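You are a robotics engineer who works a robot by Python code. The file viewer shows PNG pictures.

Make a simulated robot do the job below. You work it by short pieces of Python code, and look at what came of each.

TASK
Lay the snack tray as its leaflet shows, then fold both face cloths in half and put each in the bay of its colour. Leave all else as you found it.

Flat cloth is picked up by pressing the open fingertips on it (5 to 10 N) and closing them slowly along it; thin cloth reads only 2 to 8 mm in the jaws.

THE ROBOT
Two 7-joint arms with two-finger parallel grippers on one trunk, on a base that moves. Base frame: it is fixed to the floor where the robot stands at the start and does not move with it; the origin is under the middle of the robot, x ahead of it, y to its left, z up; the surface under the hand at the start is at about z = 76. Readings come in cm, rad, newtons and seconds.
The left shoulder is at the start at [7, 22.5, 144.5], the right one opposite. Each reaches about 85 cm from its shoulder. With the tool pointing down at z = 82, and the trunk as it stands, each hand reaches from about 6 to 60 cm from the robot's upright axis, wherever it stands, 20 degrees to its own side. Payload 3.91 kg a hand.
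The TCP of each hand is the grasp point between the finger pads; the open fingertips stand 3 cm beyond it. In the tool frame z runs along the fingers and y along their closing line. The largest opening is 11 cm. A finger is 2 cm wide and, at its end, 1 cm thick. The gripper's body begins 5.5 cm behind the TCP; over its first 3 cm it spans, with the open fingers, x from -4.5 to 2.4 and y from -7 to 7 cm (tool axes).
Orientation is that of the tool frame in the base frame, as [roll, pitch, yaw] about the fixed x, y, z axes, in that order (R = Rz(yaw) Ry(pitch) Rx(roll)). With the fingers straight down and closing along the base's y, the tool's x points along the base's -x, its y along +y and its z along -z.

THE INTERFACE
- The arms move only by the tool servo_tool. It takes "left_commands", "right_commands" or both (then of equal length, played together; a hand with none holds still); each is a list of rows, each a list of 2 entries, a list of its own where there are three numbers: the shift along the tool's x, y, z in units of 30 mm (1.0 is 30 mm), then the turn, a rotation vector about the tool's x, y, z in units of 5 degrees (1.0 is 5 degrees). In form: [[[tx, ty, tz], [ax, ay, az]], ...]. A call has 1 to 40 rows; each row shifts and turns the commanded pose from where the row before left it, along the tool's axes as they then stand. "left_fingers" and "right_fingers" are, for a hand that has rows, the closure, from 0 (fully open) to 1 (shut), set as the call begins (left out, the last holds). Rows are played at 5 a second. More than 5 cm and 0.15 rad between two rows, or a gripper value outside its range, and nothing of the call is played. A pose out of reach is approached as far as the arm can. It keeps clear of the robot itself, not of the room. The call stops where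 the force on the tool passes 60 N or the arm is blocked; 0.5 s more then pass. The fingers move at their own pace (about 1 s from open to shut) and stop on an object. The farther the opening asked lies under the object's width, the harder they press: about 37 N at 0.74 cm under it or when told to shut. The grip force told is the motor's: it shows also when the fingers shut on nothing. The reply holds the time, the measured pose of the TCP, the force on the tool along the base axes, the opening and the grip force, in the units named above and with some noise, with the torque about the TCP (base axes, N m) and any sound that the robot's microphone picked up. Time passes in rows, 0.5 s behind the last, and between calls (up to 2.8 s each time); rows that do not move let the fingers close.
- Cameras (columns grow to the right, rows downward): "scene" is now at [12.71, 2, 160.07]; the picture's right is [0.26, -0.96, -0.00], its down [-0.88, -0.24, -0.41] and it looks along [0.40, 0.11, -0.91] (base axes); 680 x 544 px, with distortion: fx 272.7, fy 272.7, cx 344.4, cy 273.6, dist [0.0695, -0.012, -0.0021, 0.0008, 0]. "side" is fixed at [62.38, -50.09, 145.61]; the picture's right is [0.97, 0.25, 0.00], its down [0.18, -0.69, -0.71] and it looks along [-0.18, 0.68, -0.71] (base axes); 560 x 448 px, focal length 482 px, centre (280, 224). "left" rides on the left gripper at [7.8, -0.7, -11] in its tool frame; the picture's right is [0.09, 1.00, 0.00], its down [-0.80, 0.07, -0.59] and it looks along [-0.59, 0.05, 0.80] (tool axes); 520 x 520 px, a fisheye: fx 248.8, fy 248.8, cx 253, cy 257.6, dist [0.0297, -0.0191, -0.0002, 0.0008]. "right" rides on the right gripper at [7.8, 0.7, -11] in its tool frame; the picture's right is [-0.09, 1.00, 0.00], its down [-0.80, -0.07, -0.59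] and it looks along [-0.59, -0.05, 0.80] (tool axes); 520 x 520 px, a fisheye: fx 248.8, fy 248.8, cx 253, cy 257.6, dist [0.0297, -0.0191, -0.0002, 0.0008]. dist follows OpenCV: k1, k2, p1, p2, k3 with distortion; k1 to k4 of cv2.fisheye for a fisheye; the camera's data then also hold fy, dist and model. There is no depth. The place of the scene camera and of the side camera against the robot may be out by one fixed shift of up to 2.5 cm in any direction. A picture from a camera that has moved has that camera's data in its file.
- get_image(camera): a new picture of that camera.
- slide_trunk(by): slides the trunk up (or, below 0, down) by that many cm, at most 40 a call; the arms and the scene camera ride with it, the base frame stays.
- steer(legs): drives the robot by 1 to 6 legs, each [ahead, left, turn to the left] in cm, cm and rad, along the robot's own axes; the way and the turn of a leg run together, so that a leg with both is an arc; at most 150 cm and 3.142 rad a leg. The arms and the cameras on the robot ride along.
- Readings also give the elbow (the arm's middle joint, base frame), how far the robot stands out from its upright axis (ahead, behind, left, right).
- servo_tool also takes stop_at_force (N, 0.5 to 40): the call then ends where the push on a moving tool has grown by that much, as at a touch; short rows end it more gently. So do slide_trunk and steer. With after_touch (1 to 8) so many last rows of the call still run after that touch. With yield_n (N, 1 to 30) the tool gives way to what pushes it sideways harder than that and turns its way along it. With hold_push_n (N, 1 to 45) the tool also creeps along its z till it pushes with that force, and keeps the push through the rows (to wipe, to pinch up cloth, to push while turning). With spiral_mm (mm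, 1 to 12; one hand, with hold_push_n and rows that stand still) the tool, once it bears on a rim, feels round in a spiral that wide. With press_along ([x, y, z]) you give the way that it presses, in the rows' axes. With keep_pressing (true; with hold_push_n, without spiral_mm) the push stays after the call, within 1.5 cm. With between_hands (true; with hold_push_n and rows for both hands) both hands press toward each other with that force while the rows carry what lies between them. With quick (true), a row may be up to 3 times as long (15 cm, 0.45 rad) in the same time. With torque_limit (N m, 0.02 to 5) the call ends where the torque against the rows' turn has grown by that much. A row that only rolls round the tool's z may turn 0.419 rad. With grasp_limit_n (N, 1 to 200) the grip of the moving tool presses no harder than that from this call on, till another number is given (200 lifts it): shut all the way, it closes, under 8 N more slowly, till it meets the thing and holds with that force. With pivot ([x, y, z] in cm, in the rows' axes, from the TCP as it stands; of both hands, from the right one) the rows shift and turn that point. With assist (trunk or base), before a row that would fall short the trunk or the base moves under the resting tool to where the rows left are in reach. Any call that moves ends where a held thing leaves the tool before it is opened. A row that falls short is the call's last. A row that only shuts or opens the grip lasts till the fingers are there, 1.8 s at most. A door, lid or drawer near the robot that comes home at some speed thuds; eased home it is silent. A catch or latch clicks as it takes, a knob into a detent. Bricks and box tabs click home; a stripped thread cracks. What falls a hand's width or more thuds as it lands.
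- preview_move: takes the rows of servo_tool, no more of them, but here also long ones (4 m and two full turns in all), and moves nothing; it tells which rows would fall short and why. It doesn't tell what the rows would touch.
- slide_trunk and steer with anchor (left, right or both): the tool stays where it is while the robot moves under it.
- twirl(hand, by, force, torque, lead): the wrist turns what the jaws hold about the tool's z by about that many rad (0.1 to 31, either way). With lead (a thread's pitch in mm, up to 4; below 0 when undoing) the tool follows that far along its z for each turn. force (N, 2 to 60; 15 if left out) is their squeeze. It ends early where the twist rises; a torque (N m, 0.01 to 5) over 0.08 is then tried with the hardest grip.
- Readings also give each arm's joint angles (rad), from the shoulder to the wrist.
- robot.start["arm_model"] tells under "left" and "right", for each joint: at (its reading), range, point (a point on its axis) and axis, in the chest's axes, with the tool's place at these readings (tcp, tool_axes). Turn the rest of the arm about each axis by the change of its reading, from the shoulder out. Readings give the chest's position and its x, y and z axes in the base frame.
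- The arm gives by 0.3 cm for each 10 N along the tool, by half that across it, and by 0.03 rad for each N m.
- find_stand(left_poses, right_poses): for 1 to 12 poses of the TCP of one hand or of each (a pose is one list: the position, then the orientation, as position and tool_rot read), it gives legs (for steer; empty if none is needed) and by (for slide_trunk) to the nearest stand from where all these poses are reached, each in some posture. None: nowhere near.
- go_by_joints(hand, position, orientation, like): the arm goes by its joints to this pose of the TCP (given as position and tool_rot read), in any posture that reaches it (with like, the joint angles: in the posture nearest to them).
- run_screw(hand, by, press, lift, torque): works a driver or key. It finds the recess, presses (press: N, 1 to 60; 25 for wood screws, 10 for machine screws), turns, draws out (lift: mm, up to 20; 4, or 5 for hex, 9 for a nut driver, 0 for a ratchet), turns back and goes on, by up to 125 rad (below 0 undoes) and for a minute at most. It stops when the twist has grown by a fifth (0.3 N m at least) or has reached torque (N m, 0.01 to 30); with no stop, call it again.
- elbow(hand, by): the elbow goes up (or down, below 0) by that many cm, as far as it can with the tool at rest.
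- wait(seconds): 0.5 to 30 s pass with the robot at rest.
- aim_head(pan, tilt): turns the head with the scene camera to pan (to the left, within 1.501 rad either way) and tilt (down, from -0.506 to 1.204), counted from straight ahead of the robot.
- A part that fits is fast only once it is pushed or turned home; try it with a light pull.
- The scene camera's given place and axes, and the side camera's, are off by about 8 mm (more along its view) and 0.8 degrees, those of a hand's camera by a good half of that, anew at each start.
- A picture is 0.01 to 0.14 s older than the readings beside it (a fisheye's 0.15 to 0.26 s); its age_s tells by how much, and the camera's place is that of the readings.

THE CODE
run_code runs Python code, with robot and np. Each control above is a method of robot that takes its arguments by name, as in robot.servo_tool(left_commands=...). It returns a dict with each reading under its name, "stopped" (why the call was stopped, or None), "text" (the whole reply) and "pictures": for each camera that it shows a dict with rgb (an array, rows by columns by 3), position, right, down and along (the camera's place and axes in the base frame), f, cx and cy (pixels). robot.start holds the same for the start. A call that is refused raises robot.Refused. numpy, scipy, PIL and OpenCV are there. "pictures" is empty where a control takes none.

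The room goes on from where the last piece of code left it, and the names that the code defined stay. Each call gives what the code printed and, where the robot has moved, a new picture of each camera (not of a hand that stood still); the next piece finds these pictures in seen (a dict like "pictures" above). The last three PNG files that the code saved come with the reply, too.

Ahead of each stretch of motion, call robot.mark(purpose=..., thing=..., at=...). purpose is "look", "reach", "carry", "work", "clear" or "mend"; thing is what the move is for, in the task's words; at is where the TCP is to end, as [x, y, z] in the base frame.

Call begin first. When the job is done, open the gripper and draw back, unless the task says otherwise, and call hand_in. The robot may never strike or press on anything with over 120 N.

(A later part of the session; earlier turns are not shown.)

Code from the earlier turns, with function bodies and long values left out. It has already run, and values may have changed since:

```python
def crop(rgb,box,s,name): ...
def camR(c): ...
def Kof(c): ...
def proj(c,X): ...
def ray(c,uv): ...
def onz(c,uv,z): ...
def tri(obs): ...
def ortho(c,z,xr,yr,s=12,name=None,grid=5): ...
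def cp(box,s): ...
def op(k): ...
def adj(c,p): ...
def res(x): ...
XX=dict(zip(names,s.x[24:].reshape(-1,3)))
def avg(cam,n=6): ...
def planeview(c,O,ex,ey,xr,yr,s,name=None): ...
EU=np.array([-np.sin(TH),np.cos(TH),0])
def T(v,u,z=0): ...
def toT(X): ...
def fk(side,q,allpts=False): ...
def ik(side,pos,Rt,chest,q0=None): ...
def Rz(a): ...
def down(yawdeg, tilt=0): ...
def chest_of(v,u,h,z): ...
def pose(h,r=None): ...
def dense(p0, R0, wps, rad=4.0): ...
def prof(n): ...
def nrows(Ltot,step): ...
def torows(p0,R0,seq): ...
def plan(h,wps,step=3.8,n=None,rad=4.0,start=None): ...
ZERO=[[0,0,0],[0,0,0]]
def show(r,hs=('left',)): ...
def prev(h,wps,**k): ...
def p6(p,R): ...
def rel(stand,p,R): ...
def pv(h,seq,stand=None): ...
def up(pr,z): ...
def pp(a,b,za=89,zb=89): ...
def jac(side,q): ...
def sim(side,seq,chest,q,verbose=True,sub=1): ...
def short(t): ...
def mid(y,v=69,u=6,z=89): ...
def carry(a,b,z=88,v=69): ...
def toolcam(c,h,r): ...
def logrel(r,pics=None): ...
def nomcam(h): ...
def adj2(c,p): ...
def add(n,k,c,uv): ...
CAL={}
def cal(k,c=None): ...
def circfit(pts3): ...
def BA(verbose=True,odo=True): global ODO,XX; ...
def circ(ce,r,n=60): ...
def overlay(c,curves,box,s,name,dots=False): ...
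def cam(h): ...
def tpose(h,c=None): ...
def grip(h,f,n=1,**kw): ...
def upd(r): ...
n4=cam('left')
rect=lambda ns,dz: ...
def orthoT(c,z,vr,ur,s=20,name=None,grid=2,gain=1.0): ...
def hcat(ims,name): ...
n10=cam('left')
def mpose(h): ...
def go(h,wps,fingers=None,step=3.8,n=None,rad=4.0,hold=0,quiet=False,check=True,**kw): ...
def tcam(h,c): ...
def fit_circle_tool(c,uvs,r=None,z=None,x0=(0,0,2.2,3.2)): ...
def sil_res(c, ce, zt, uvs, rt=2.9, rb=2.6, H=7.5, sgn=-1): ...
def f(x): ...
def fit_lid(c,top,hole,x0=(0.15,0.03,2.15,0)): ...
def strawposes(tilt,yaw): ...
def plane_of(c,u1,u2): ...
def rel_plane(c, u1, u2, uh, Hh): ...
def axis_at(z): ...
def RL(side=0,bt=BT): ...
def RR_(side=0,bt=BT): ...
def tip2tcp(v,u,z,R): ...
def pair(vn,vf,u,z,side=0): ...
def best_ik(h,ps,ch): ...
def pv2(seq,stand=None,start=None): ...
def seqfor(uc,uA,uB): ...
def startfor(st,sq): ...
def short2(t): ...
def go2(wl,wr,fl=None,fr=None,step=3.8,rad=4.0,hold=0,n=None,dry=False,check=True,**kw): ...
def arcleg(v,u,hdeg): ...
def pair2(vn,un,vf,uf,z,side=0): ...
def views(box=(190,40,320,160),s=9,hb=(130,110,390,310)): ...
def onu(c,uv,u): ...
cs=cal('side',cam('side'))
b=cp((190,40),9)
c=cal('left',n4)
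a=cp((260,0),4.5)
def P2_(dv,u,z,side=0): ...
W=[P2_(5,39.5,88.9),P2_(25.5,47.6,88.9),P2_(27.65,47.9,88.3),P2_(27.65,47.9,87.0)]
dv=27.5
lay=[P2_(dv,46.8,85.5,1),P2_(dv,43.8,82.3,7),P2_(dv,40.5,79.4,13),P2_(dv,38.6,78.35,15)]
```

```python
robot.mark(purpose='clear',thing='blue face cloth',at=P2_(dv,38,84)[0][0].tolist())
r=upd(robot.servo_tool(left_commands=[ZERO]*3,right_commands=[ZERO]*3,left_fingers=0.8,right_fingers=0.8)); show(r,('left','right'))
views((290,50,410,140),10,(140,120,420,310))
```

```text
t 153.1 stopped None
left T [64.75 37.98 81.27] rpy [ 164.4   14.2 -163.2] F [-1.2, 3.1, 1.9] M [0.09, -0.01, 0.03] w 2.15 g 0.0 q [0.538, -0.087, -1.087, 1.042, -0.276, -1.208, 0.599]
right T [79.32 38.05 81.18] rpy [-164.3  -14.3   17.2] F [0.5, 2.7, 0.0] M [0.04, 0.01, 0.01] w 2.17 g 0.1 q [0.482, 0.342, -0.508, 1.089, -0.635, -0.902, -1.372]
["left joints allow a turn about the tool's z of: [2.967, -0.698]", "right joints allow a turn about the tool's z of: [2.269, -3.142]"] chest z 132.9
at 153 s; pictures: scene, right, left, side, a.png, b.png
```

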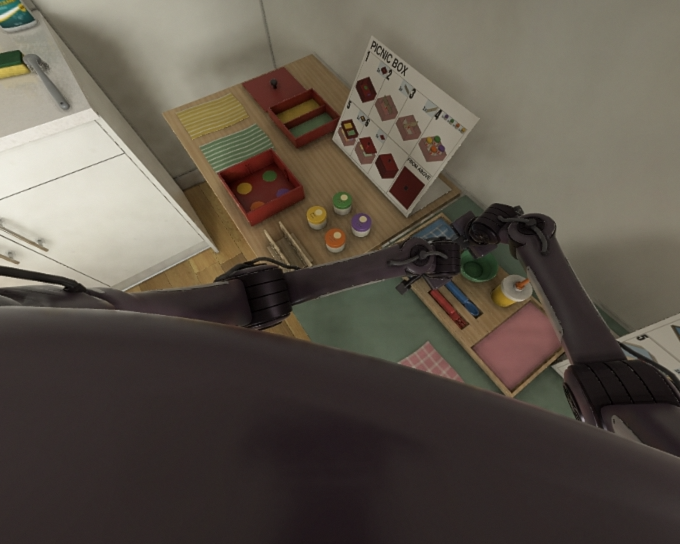

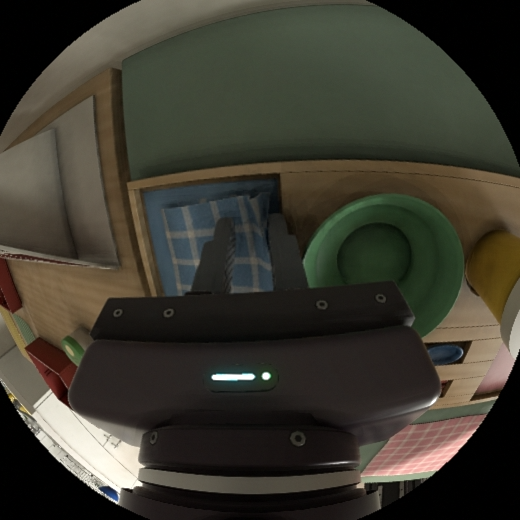

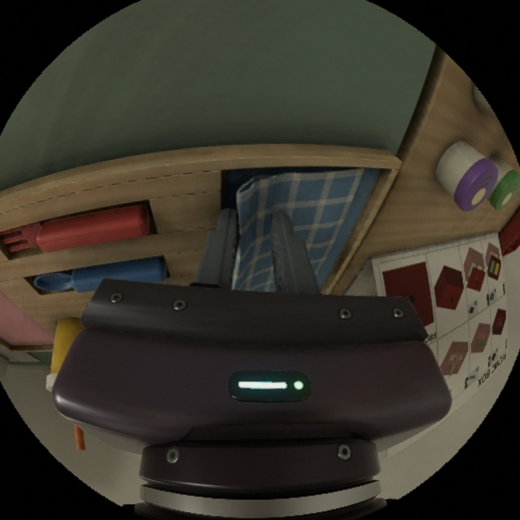

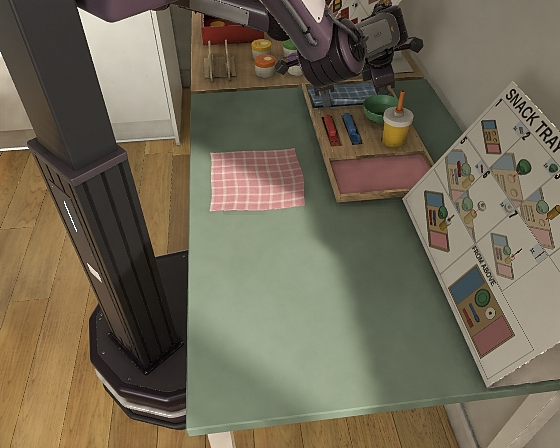

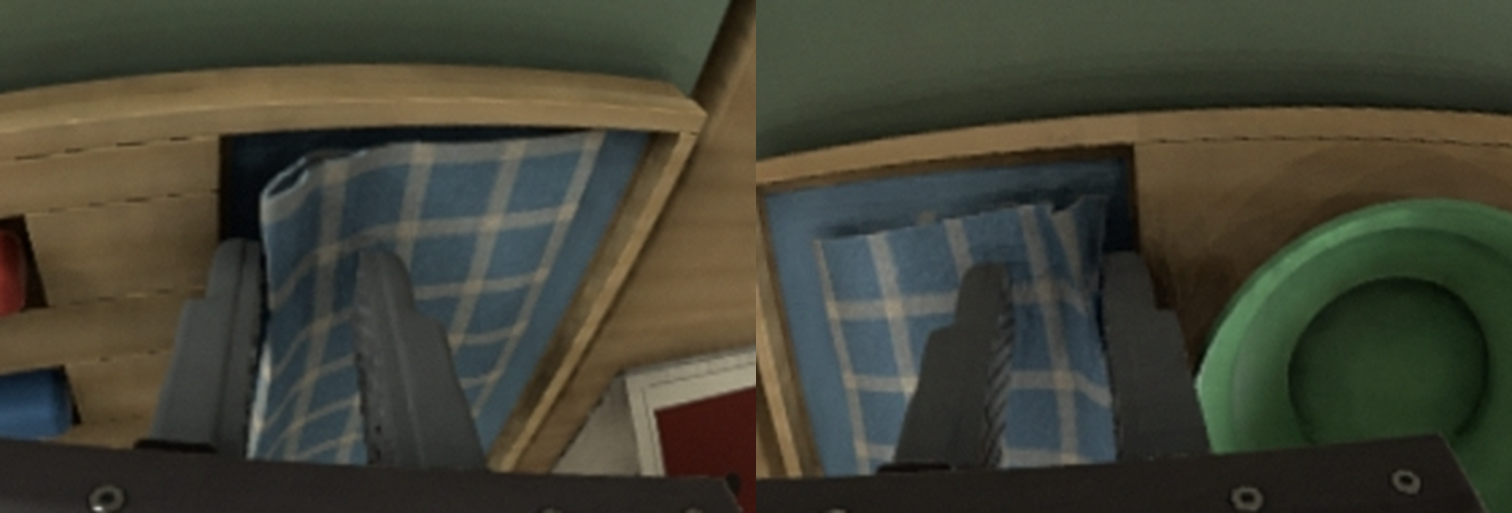

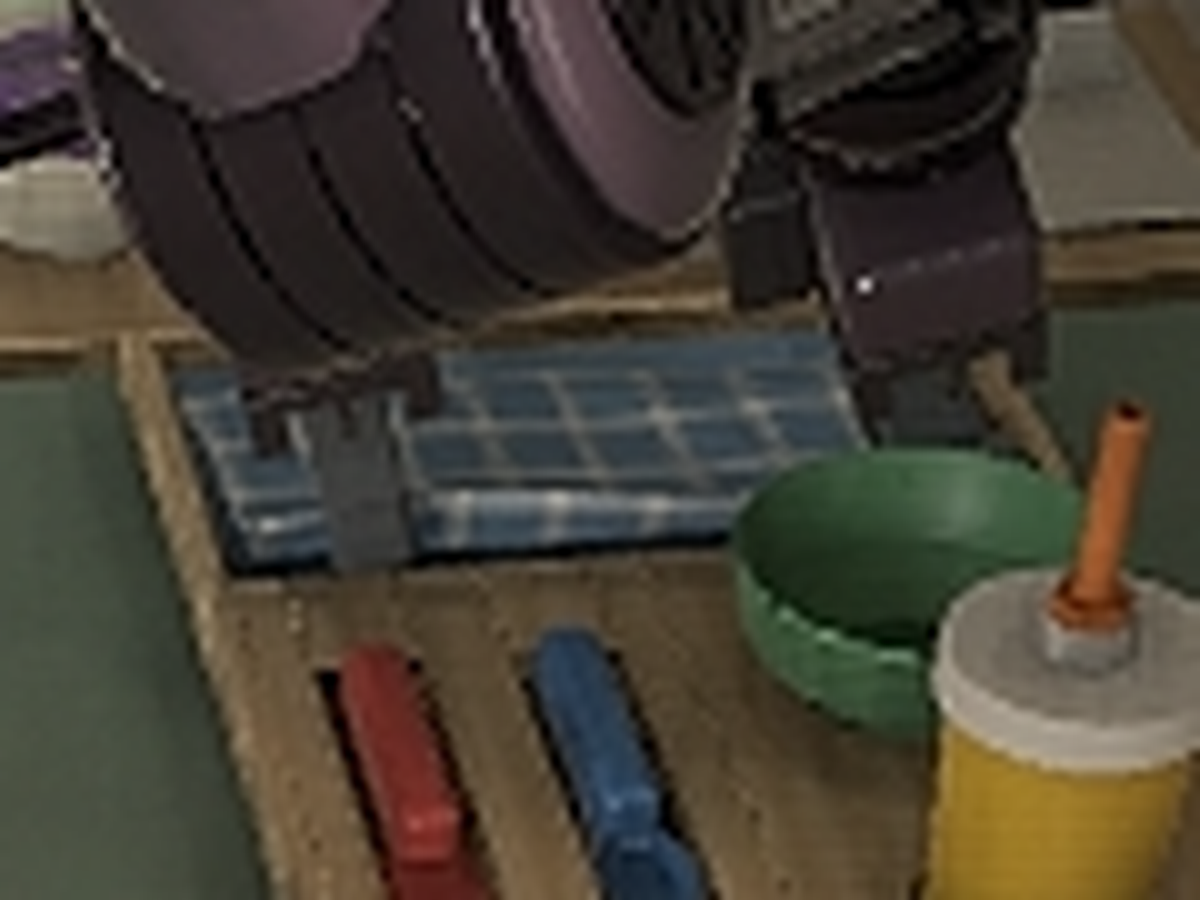

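```python
W=[P2_(dv,39.0,80.5,13),P2_(dv-1.5,39.5,86,0)]
r=go2([w[0] for w in W],[w[1] for w in W],step=1.6,rad=1.5,hold=2)
b2l,b2r=cam('left'),cam('right')
hcat([orthoT(cal('left',b2l),76.8,(59,87),(34,52),30,gain=1.6,grid=2),orthoT(cal('right',b2r),76.8,(59,87),(34,52),30,gain=1.4,grid=2)],'a.png')
crop(avg('side',3)['rgb'],(290,50,410,140),10,'b.png')
```

```text
t 155.2 stopped None
left T [63.07 39.35 88.75] rpy [ 179.9   15.2 -159.2] F [0.7, -0.1, 0.9] M [-0.03, -0.02, -0.01] w 2.22 g 0.0 q [0.347, -0.124, -0.569, 1.332, -0.658, -1.384, 0.546]
right T [77.75 39.27 88.79] rpy [-179.9  -15.3   20.4] F [-0.5, -0.7, 0.3] M [-0.01, 0.0, 0.01] w 2.22 g 0.0 q [0.583, 0.178, -0.361, 1.124, -0.892, -1.415, -1.29]
["left joints allow a turn about the tool's z of: [2.967, 0.0]", "right joints allow a turn about the tool's z of: [3.142, -3.316]"] chest z 132.93
at 155 s; pictures: scene, right, left, side, a.png, b.png
```

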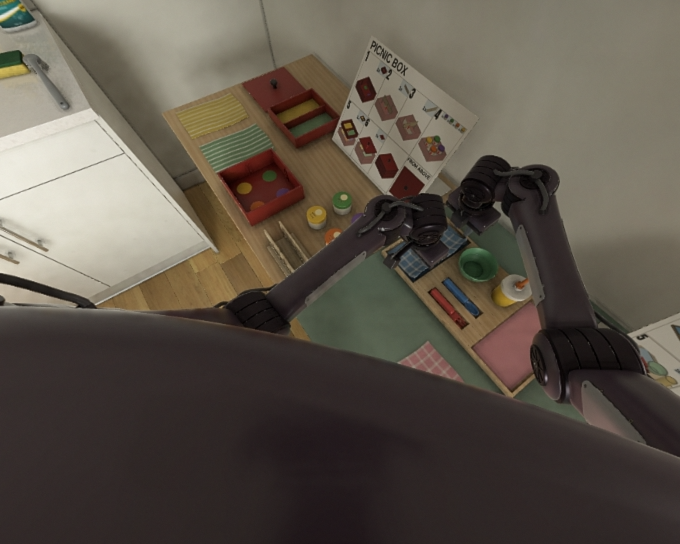

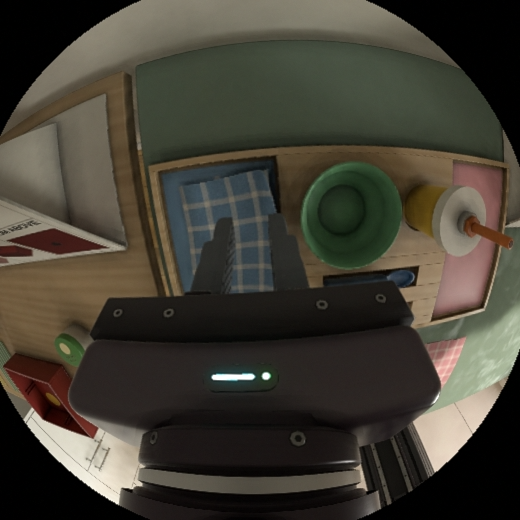

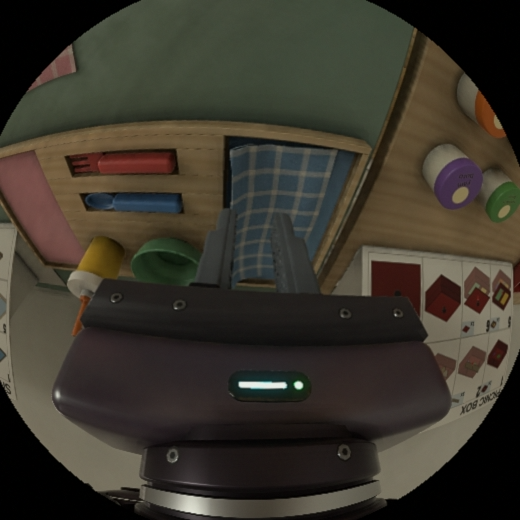

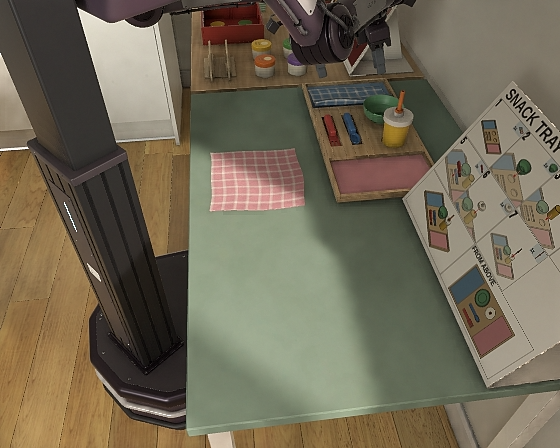

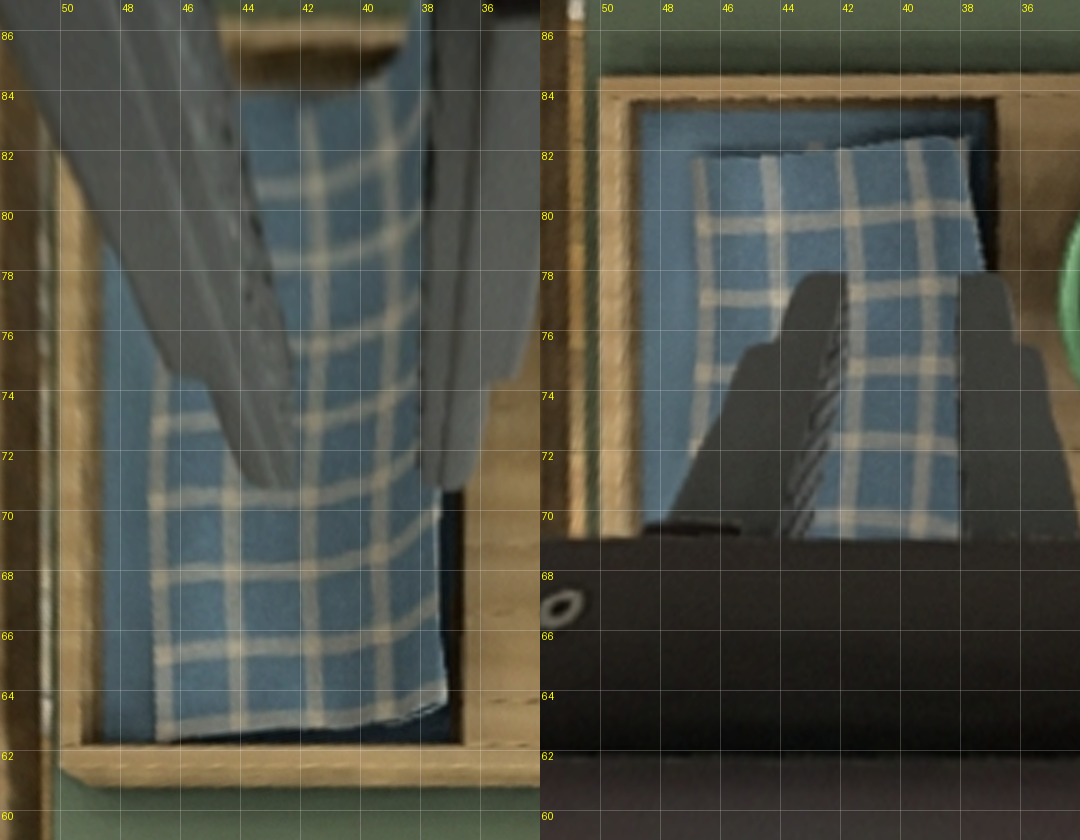

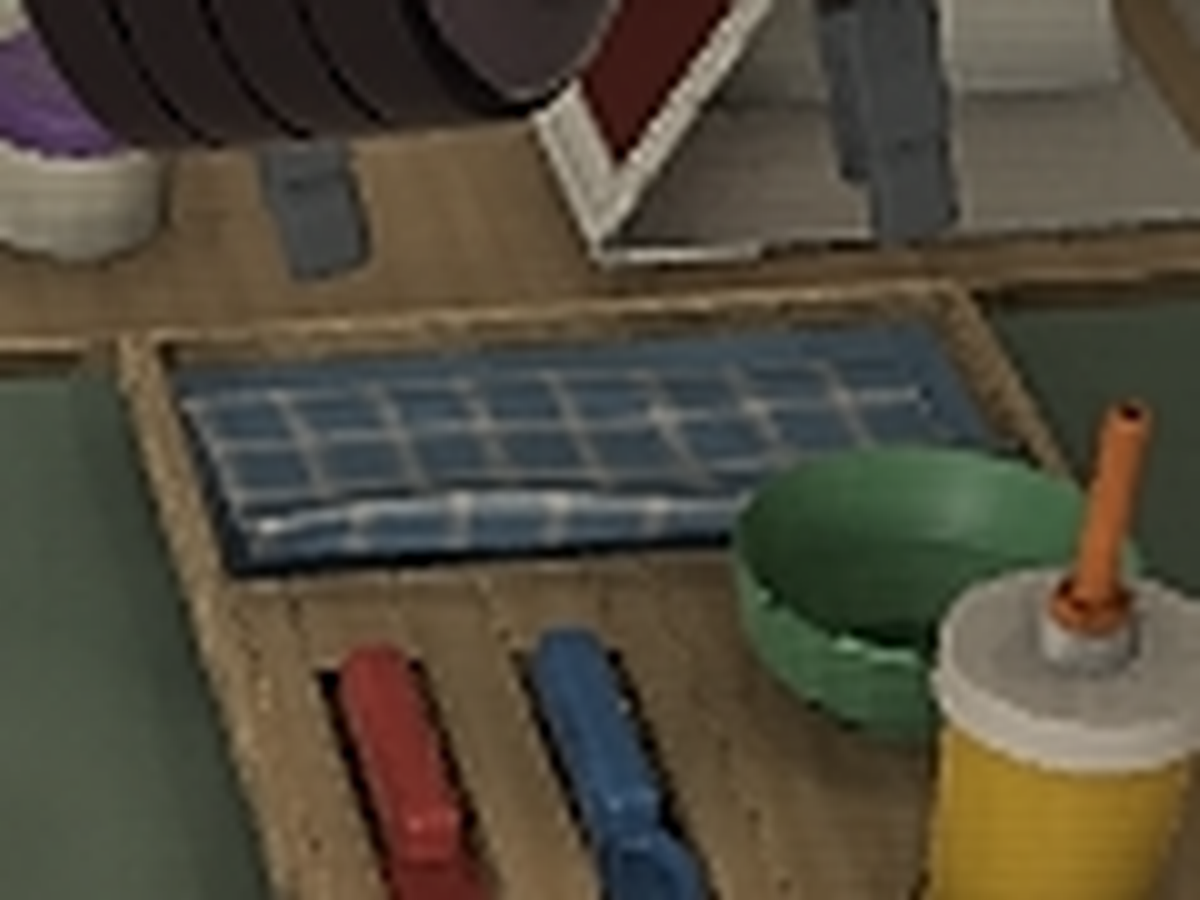

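```python
sc=avg('scene',6); sd=avg('side',6)
crop(sc['rgb'],(0,0,680,544),1.7,'a.png')
crop(sd['rgb'],(0,0,560,448),2,'b.png')
cs=cal('side',sd)
orthoT(cs,76.1,(30,90),(-10,55),14,'c.png',grid=5)
```

```text
at 155 s; pictures: a.png, b.png, c.png
```

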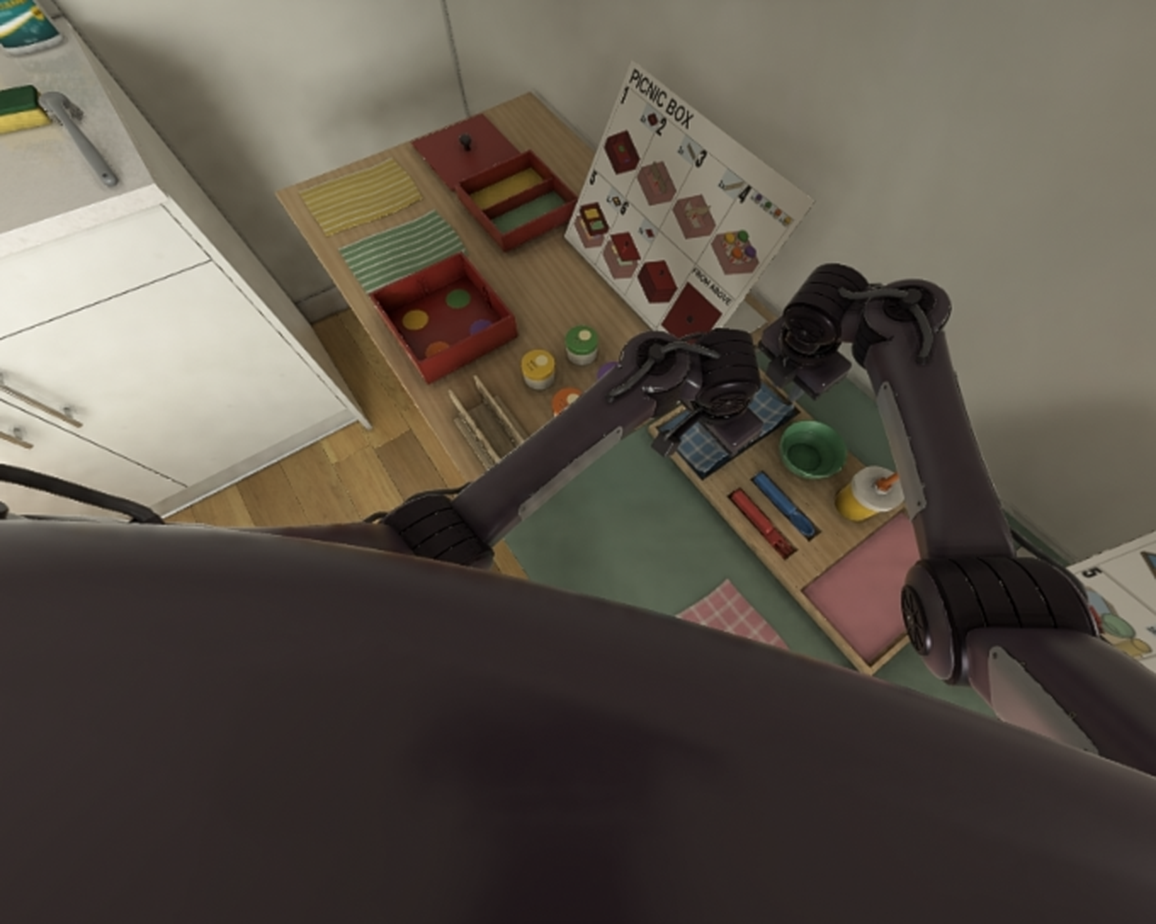

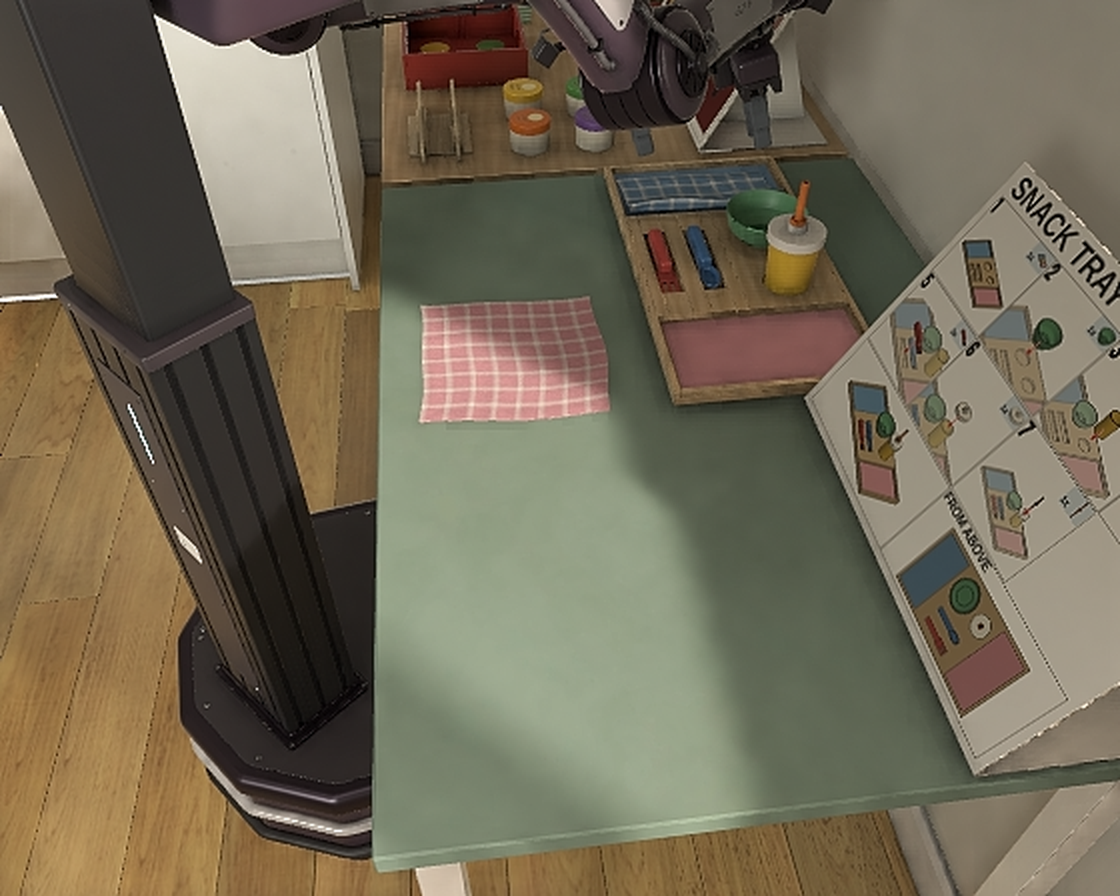

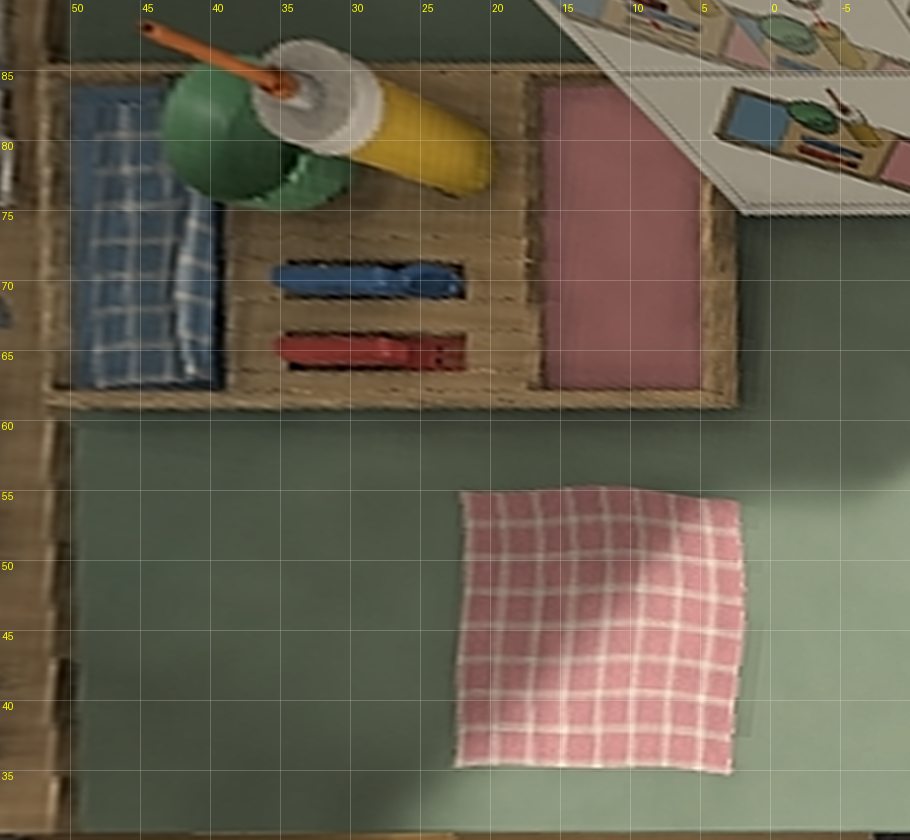

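```python
L=avg('left',6); R_=avg('right',6)
hcat([crop((np.clip(c['rgb']*1.5,0,255)).astype(np.uint8),(110,90,410,390),2.6,'a.png') for c in(L,R_)],'a.png')
crop(sd['rgb'],(295,70,405,120),11,'b.png')
crop((np.clip(sc['rgb']*1.5,0,255)).astype(np.uint8),(370,205,490,300),9,'c.png')
```

```text
at 155 s; pictures: a.png, b.png, c.png
```

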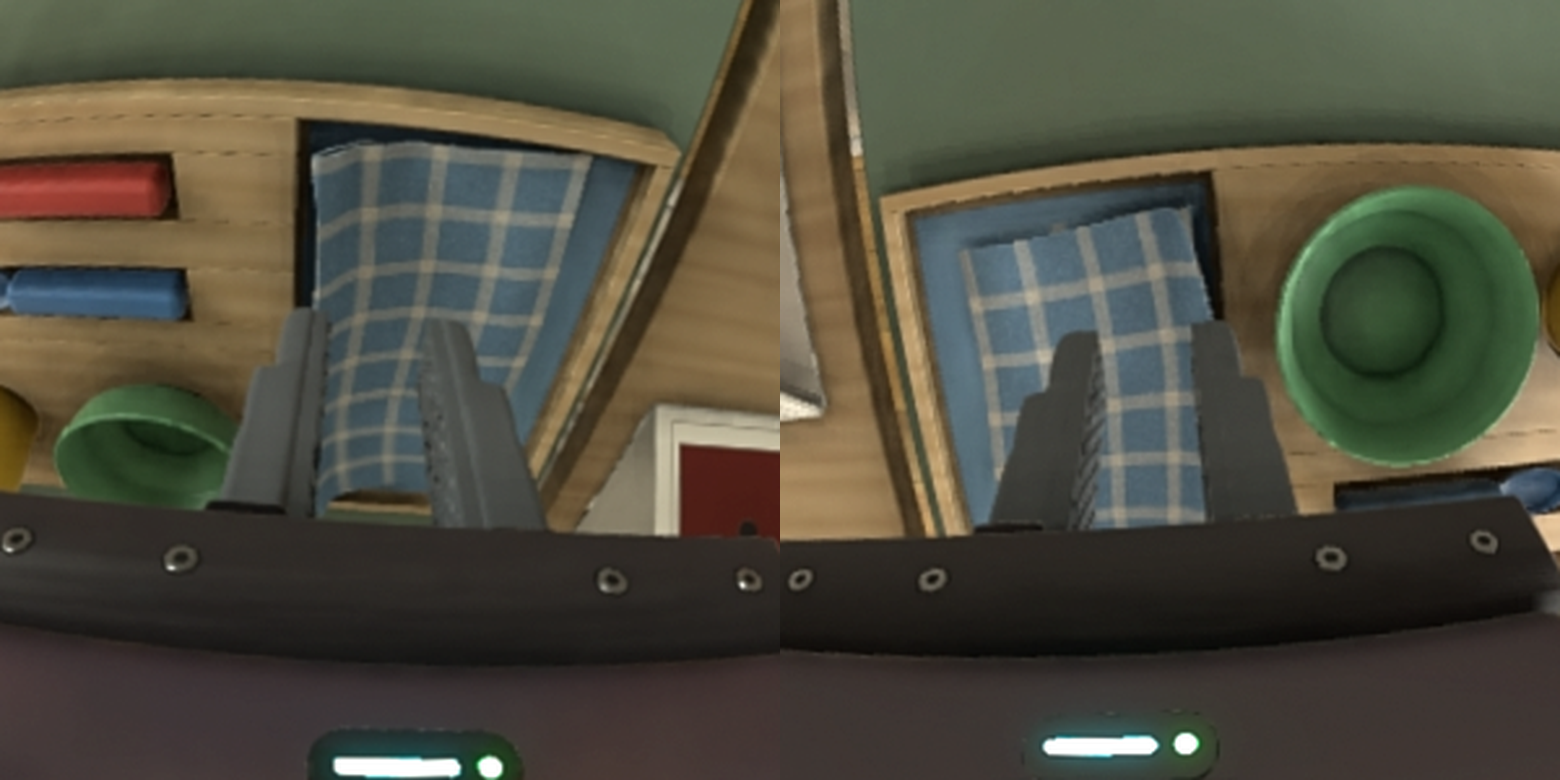

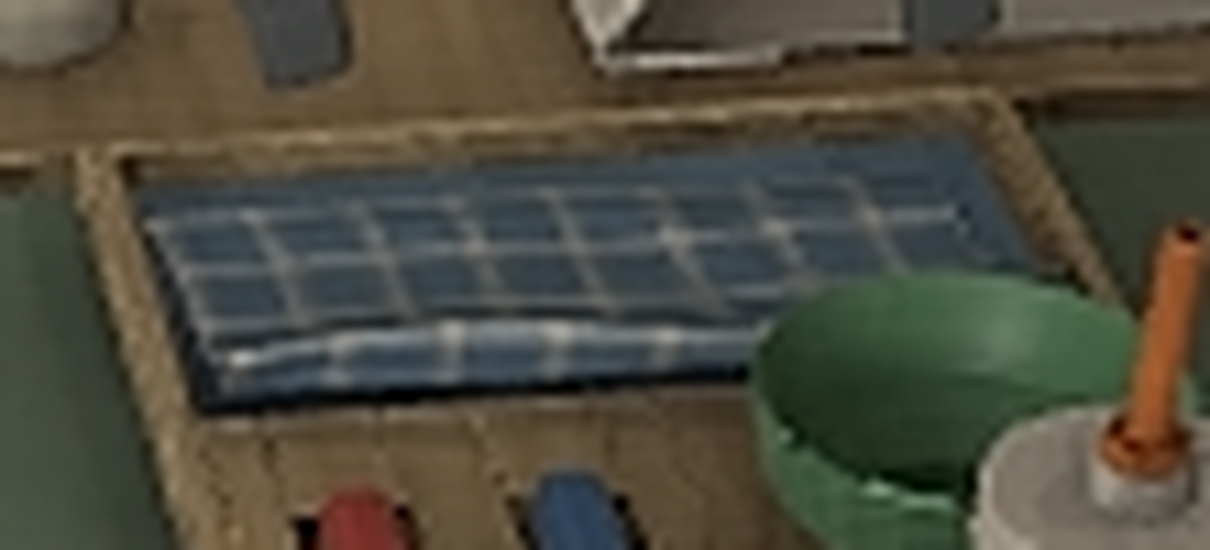

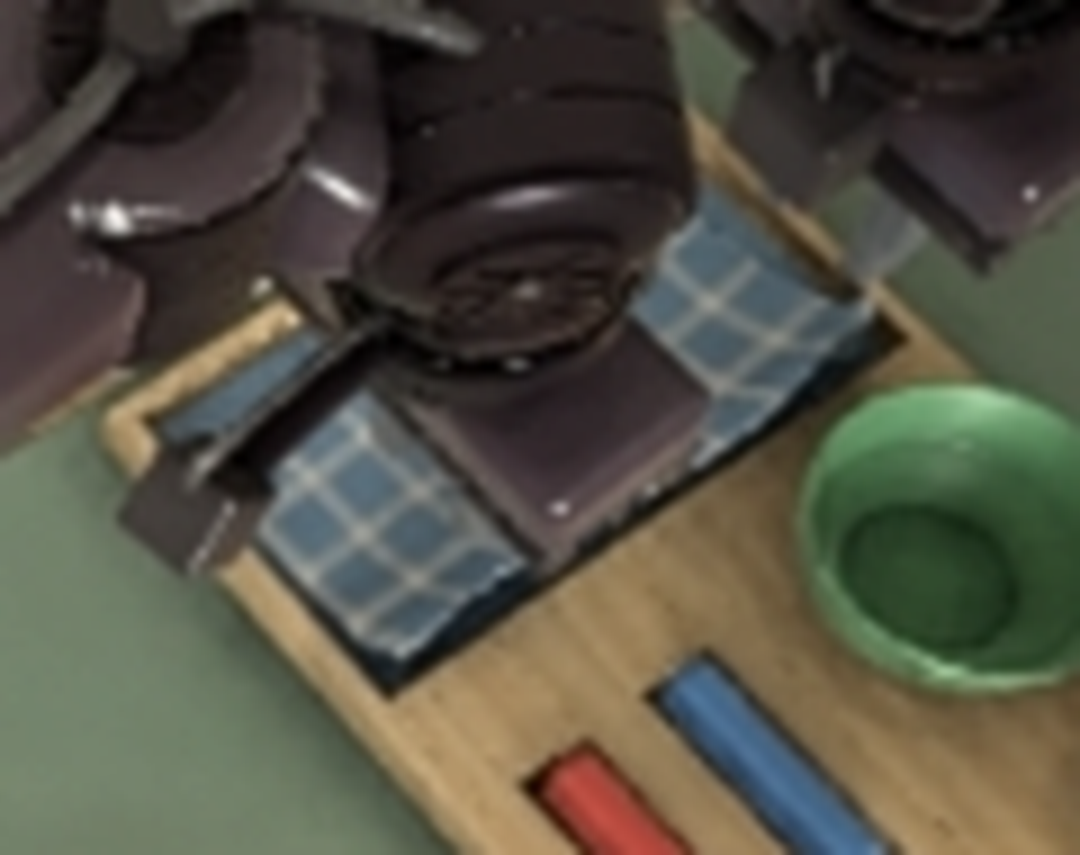

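```python
print(CAL.keys())
cL=cal('left',L); cR=cal('right',R_); cs=cal('side',sd); cc=cal('scene',sc)
for k,c in dict(l=cL,r=cR,s=cs,c=cc).items(): print(k,toT(c['position']))
a=orthoT(cL,76.9,(59,86),(33,51),30,None,grid=2,gain=1.5)
b=orthoT(cR,76.9,(59,86),(33,51),30,None,grid=2,gain=1.5)
c=orthoT(cs,76.9,(59,86),(33,51),30,None,grid=2,gain=1.5)
hcat([a,b,c],'a.png')
crop((np.clip(L['rgb']*1.6,0,255)).astype(np.uint8),(210,125,370,295),6,'b.png')
crop((np.clip(R_['rgb']*1.6,0,255)).astype(np.uint8),(150,140,310,300),6,'c.png')
```

```text
dict_keys(['left', 'right', 'side', 'scene'])
l [52.88 38.67 97.22]
r [ 82.8   38.52 101.91]
s [ 40.11 -69.42 143.59]
c [ 29.78  23.81 147.61]
at 155 s; pictures: a.png, b.png, c.png
```

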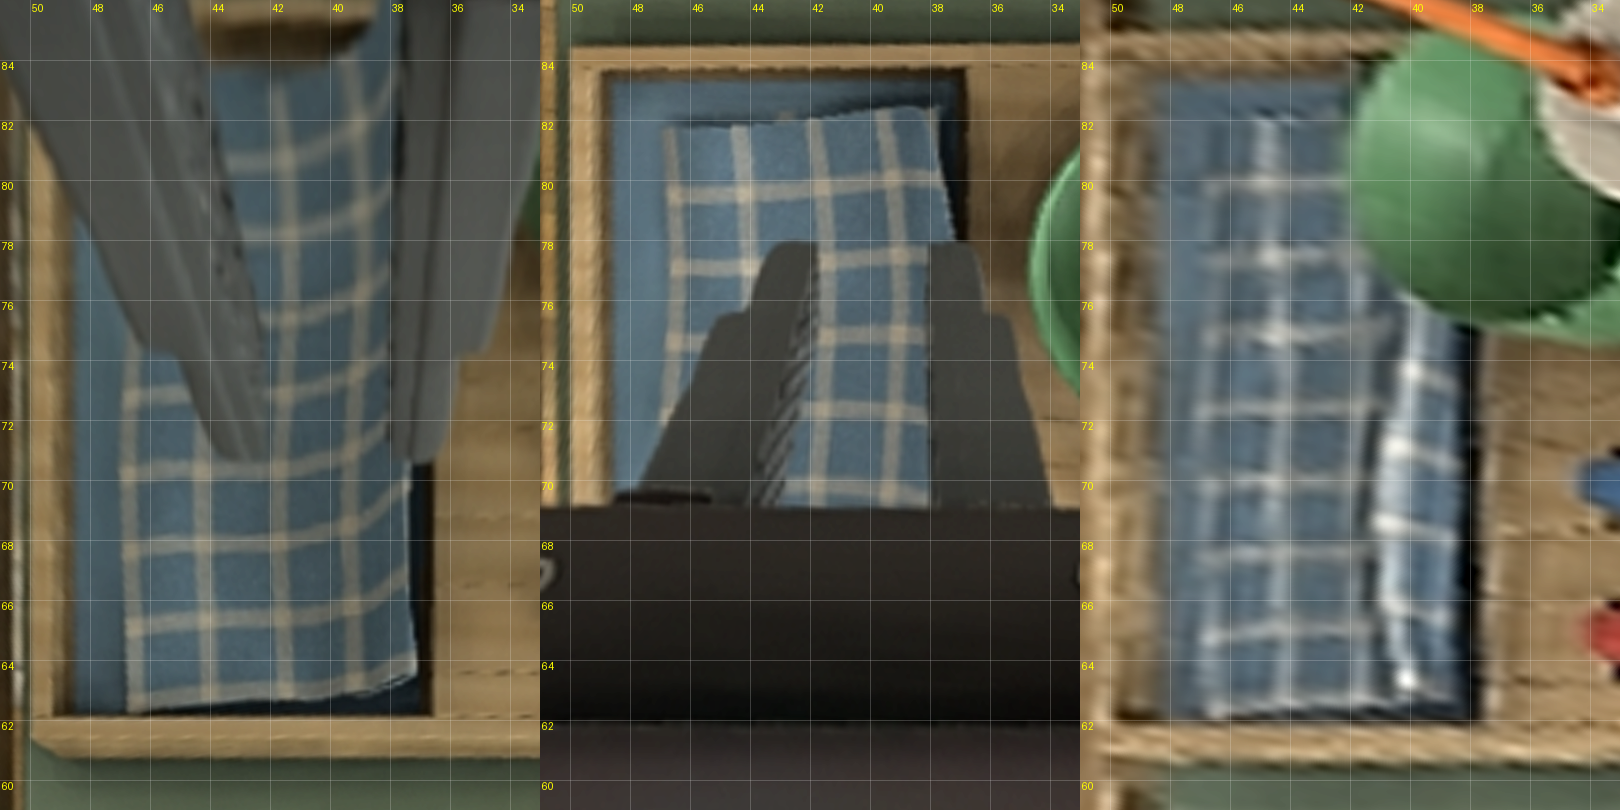

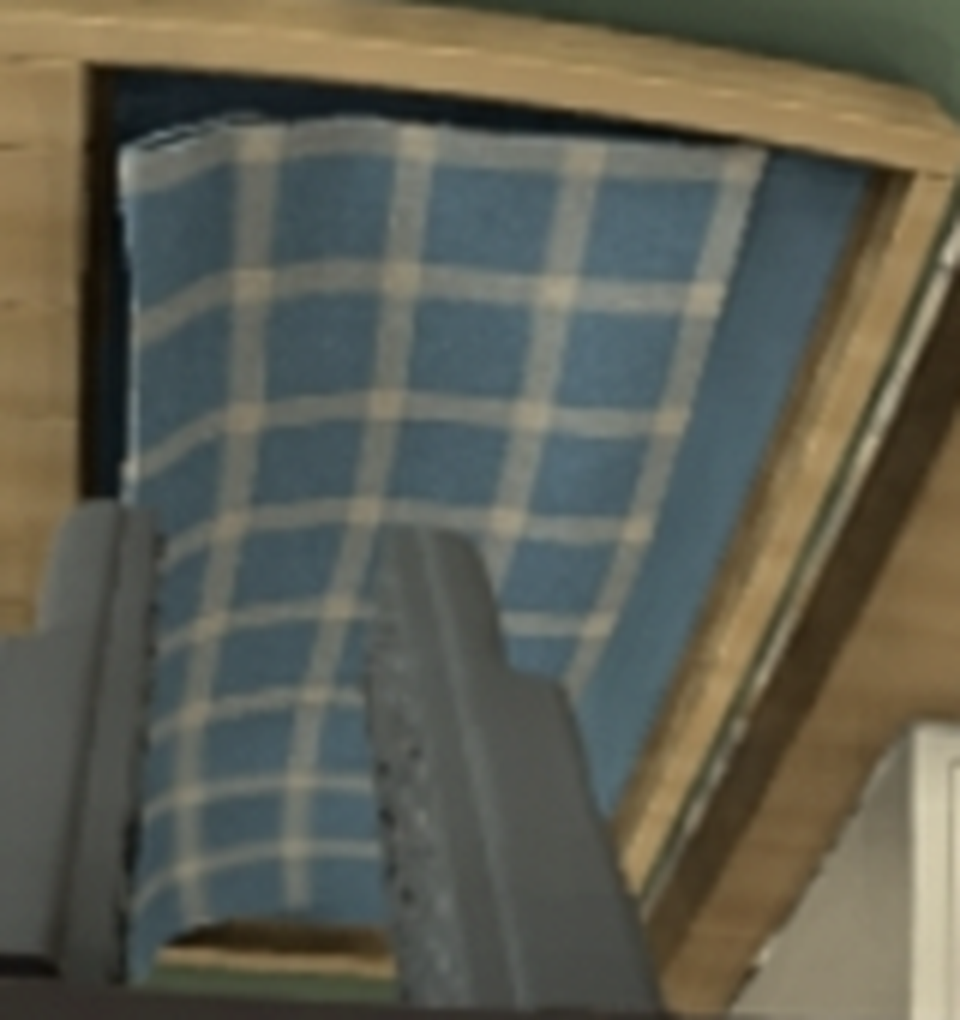

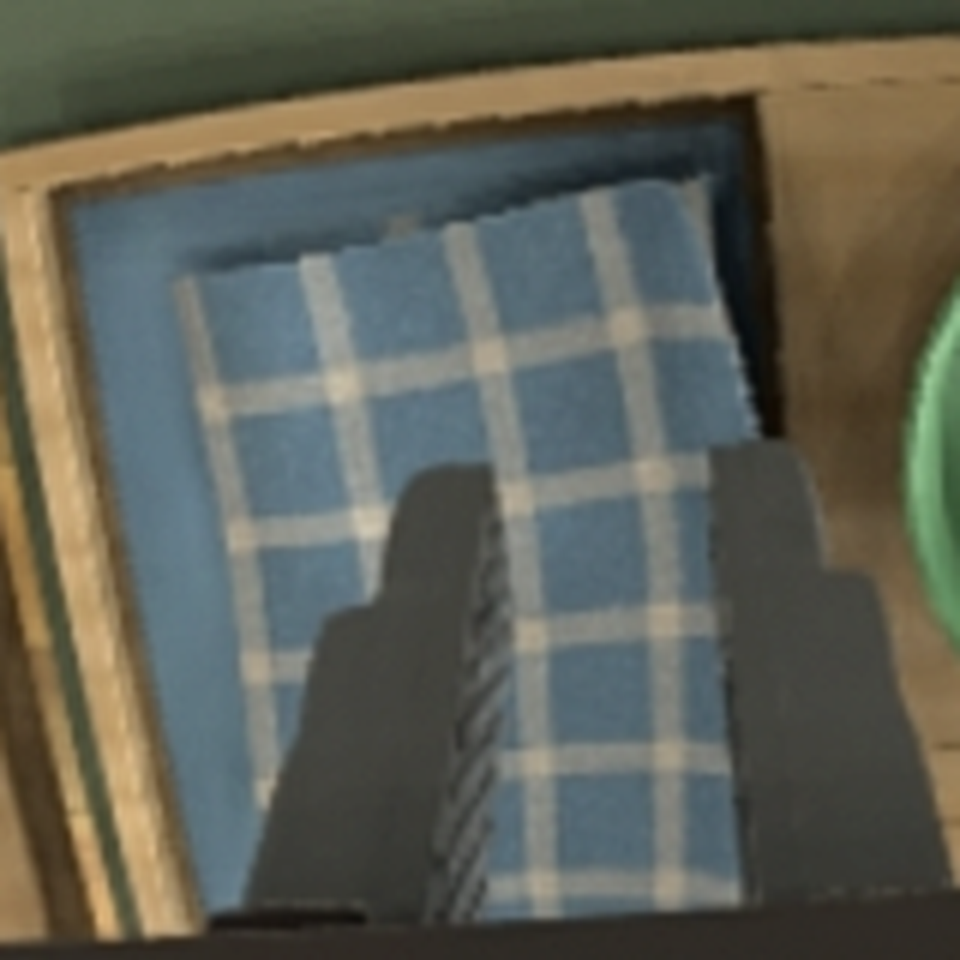

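```python
for vn,vf in((67.0,79.0),(67.5,78.5),(68,78)):
    seq=[pair(vn-0.6,vf-0.3,41.2,82.0),pair(vn,vf,41.5,79.5),pair(vn,vf,41.5,77.0),pair(vn,vf,42.5,77.0),pair(vn,vf,42.5,82.0)]
    print(vn,vf,short2(pv2(seq)))
```

```text
67.0 79.0 every row is in reach
67.5 78.5 every row is in reach
68 78 every row is in reach
at 155 s; pictures: scene, side
```

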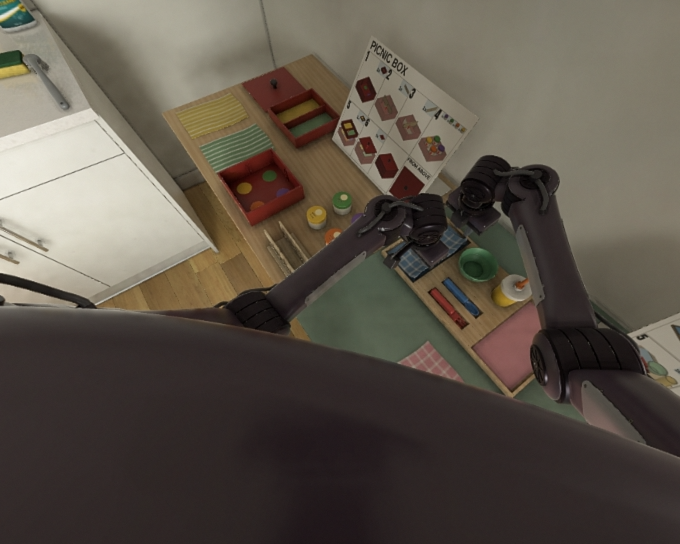

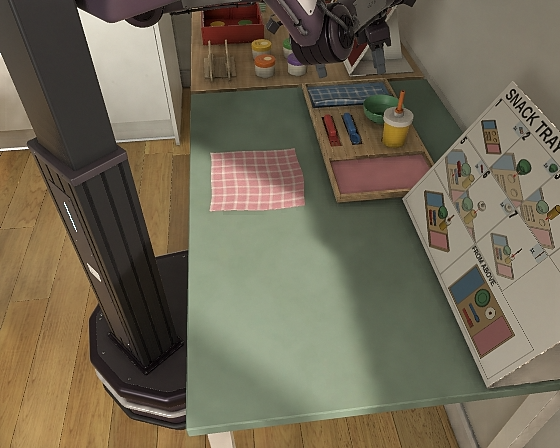

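```python
for sep in (10,9,8,7,6,4):
    vn,vf=73-sep/2,73+sep/2
    seq=[pair(vn,vf,41.5,82.0),pair(vn,vf,41.5,77.0)]
    print(sep,pv2(seq)[:400])
crop((np.clip(sc['rgb']*1.7,0,255)).astype(np.uint8),(350,140,570,300),5,'a.png')
crop((np.clip(sd['rgb']*1.7,0,255)).astype(np.uint8),(260,0,430,90),6,'b.png')
```

```text
10 every row is in reach
9 every row is in reach
8 right hand would fall short: row 2 (row 2: the arm would meet the other arm; short by 4.1 cm and 0.0 rad; another posture of the arm reaches the last pose; with assist the robot looks for a place from which the rows are in reach)
7 every row is in reach
6 left hand would fall short: row 1, 2 (row 1: the arm would meet the robot's body; short by 2.1 cm and 0.0 rad; another posture of the arm reaches the last pose; with assist the robot looks for a place from which the rows are in reach)
right hand would fall short: row 1, 2 (row 1: the arm would meet the other arm; short by 0.9 cm and 0.0 rad; another posture of the arm reaches the last pose; with a
4 left hand would fall short: row 1, 2 (row 1: the arm would meet the robot's body; short by 3.6 cm and 0.0 rad; the last pose is in reach with the trunk moved by -5.0 cm; with assist the robot looks for a place from which the rows are in reach)
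right hand would fall short: row 1, 2 (row 1: the arm would meet the other arm; short by 1.9 cm and 0.0 rad; another posture of the arm reaches the last pos
at 155 s; pictures: scene, side, a.png, b.png
```

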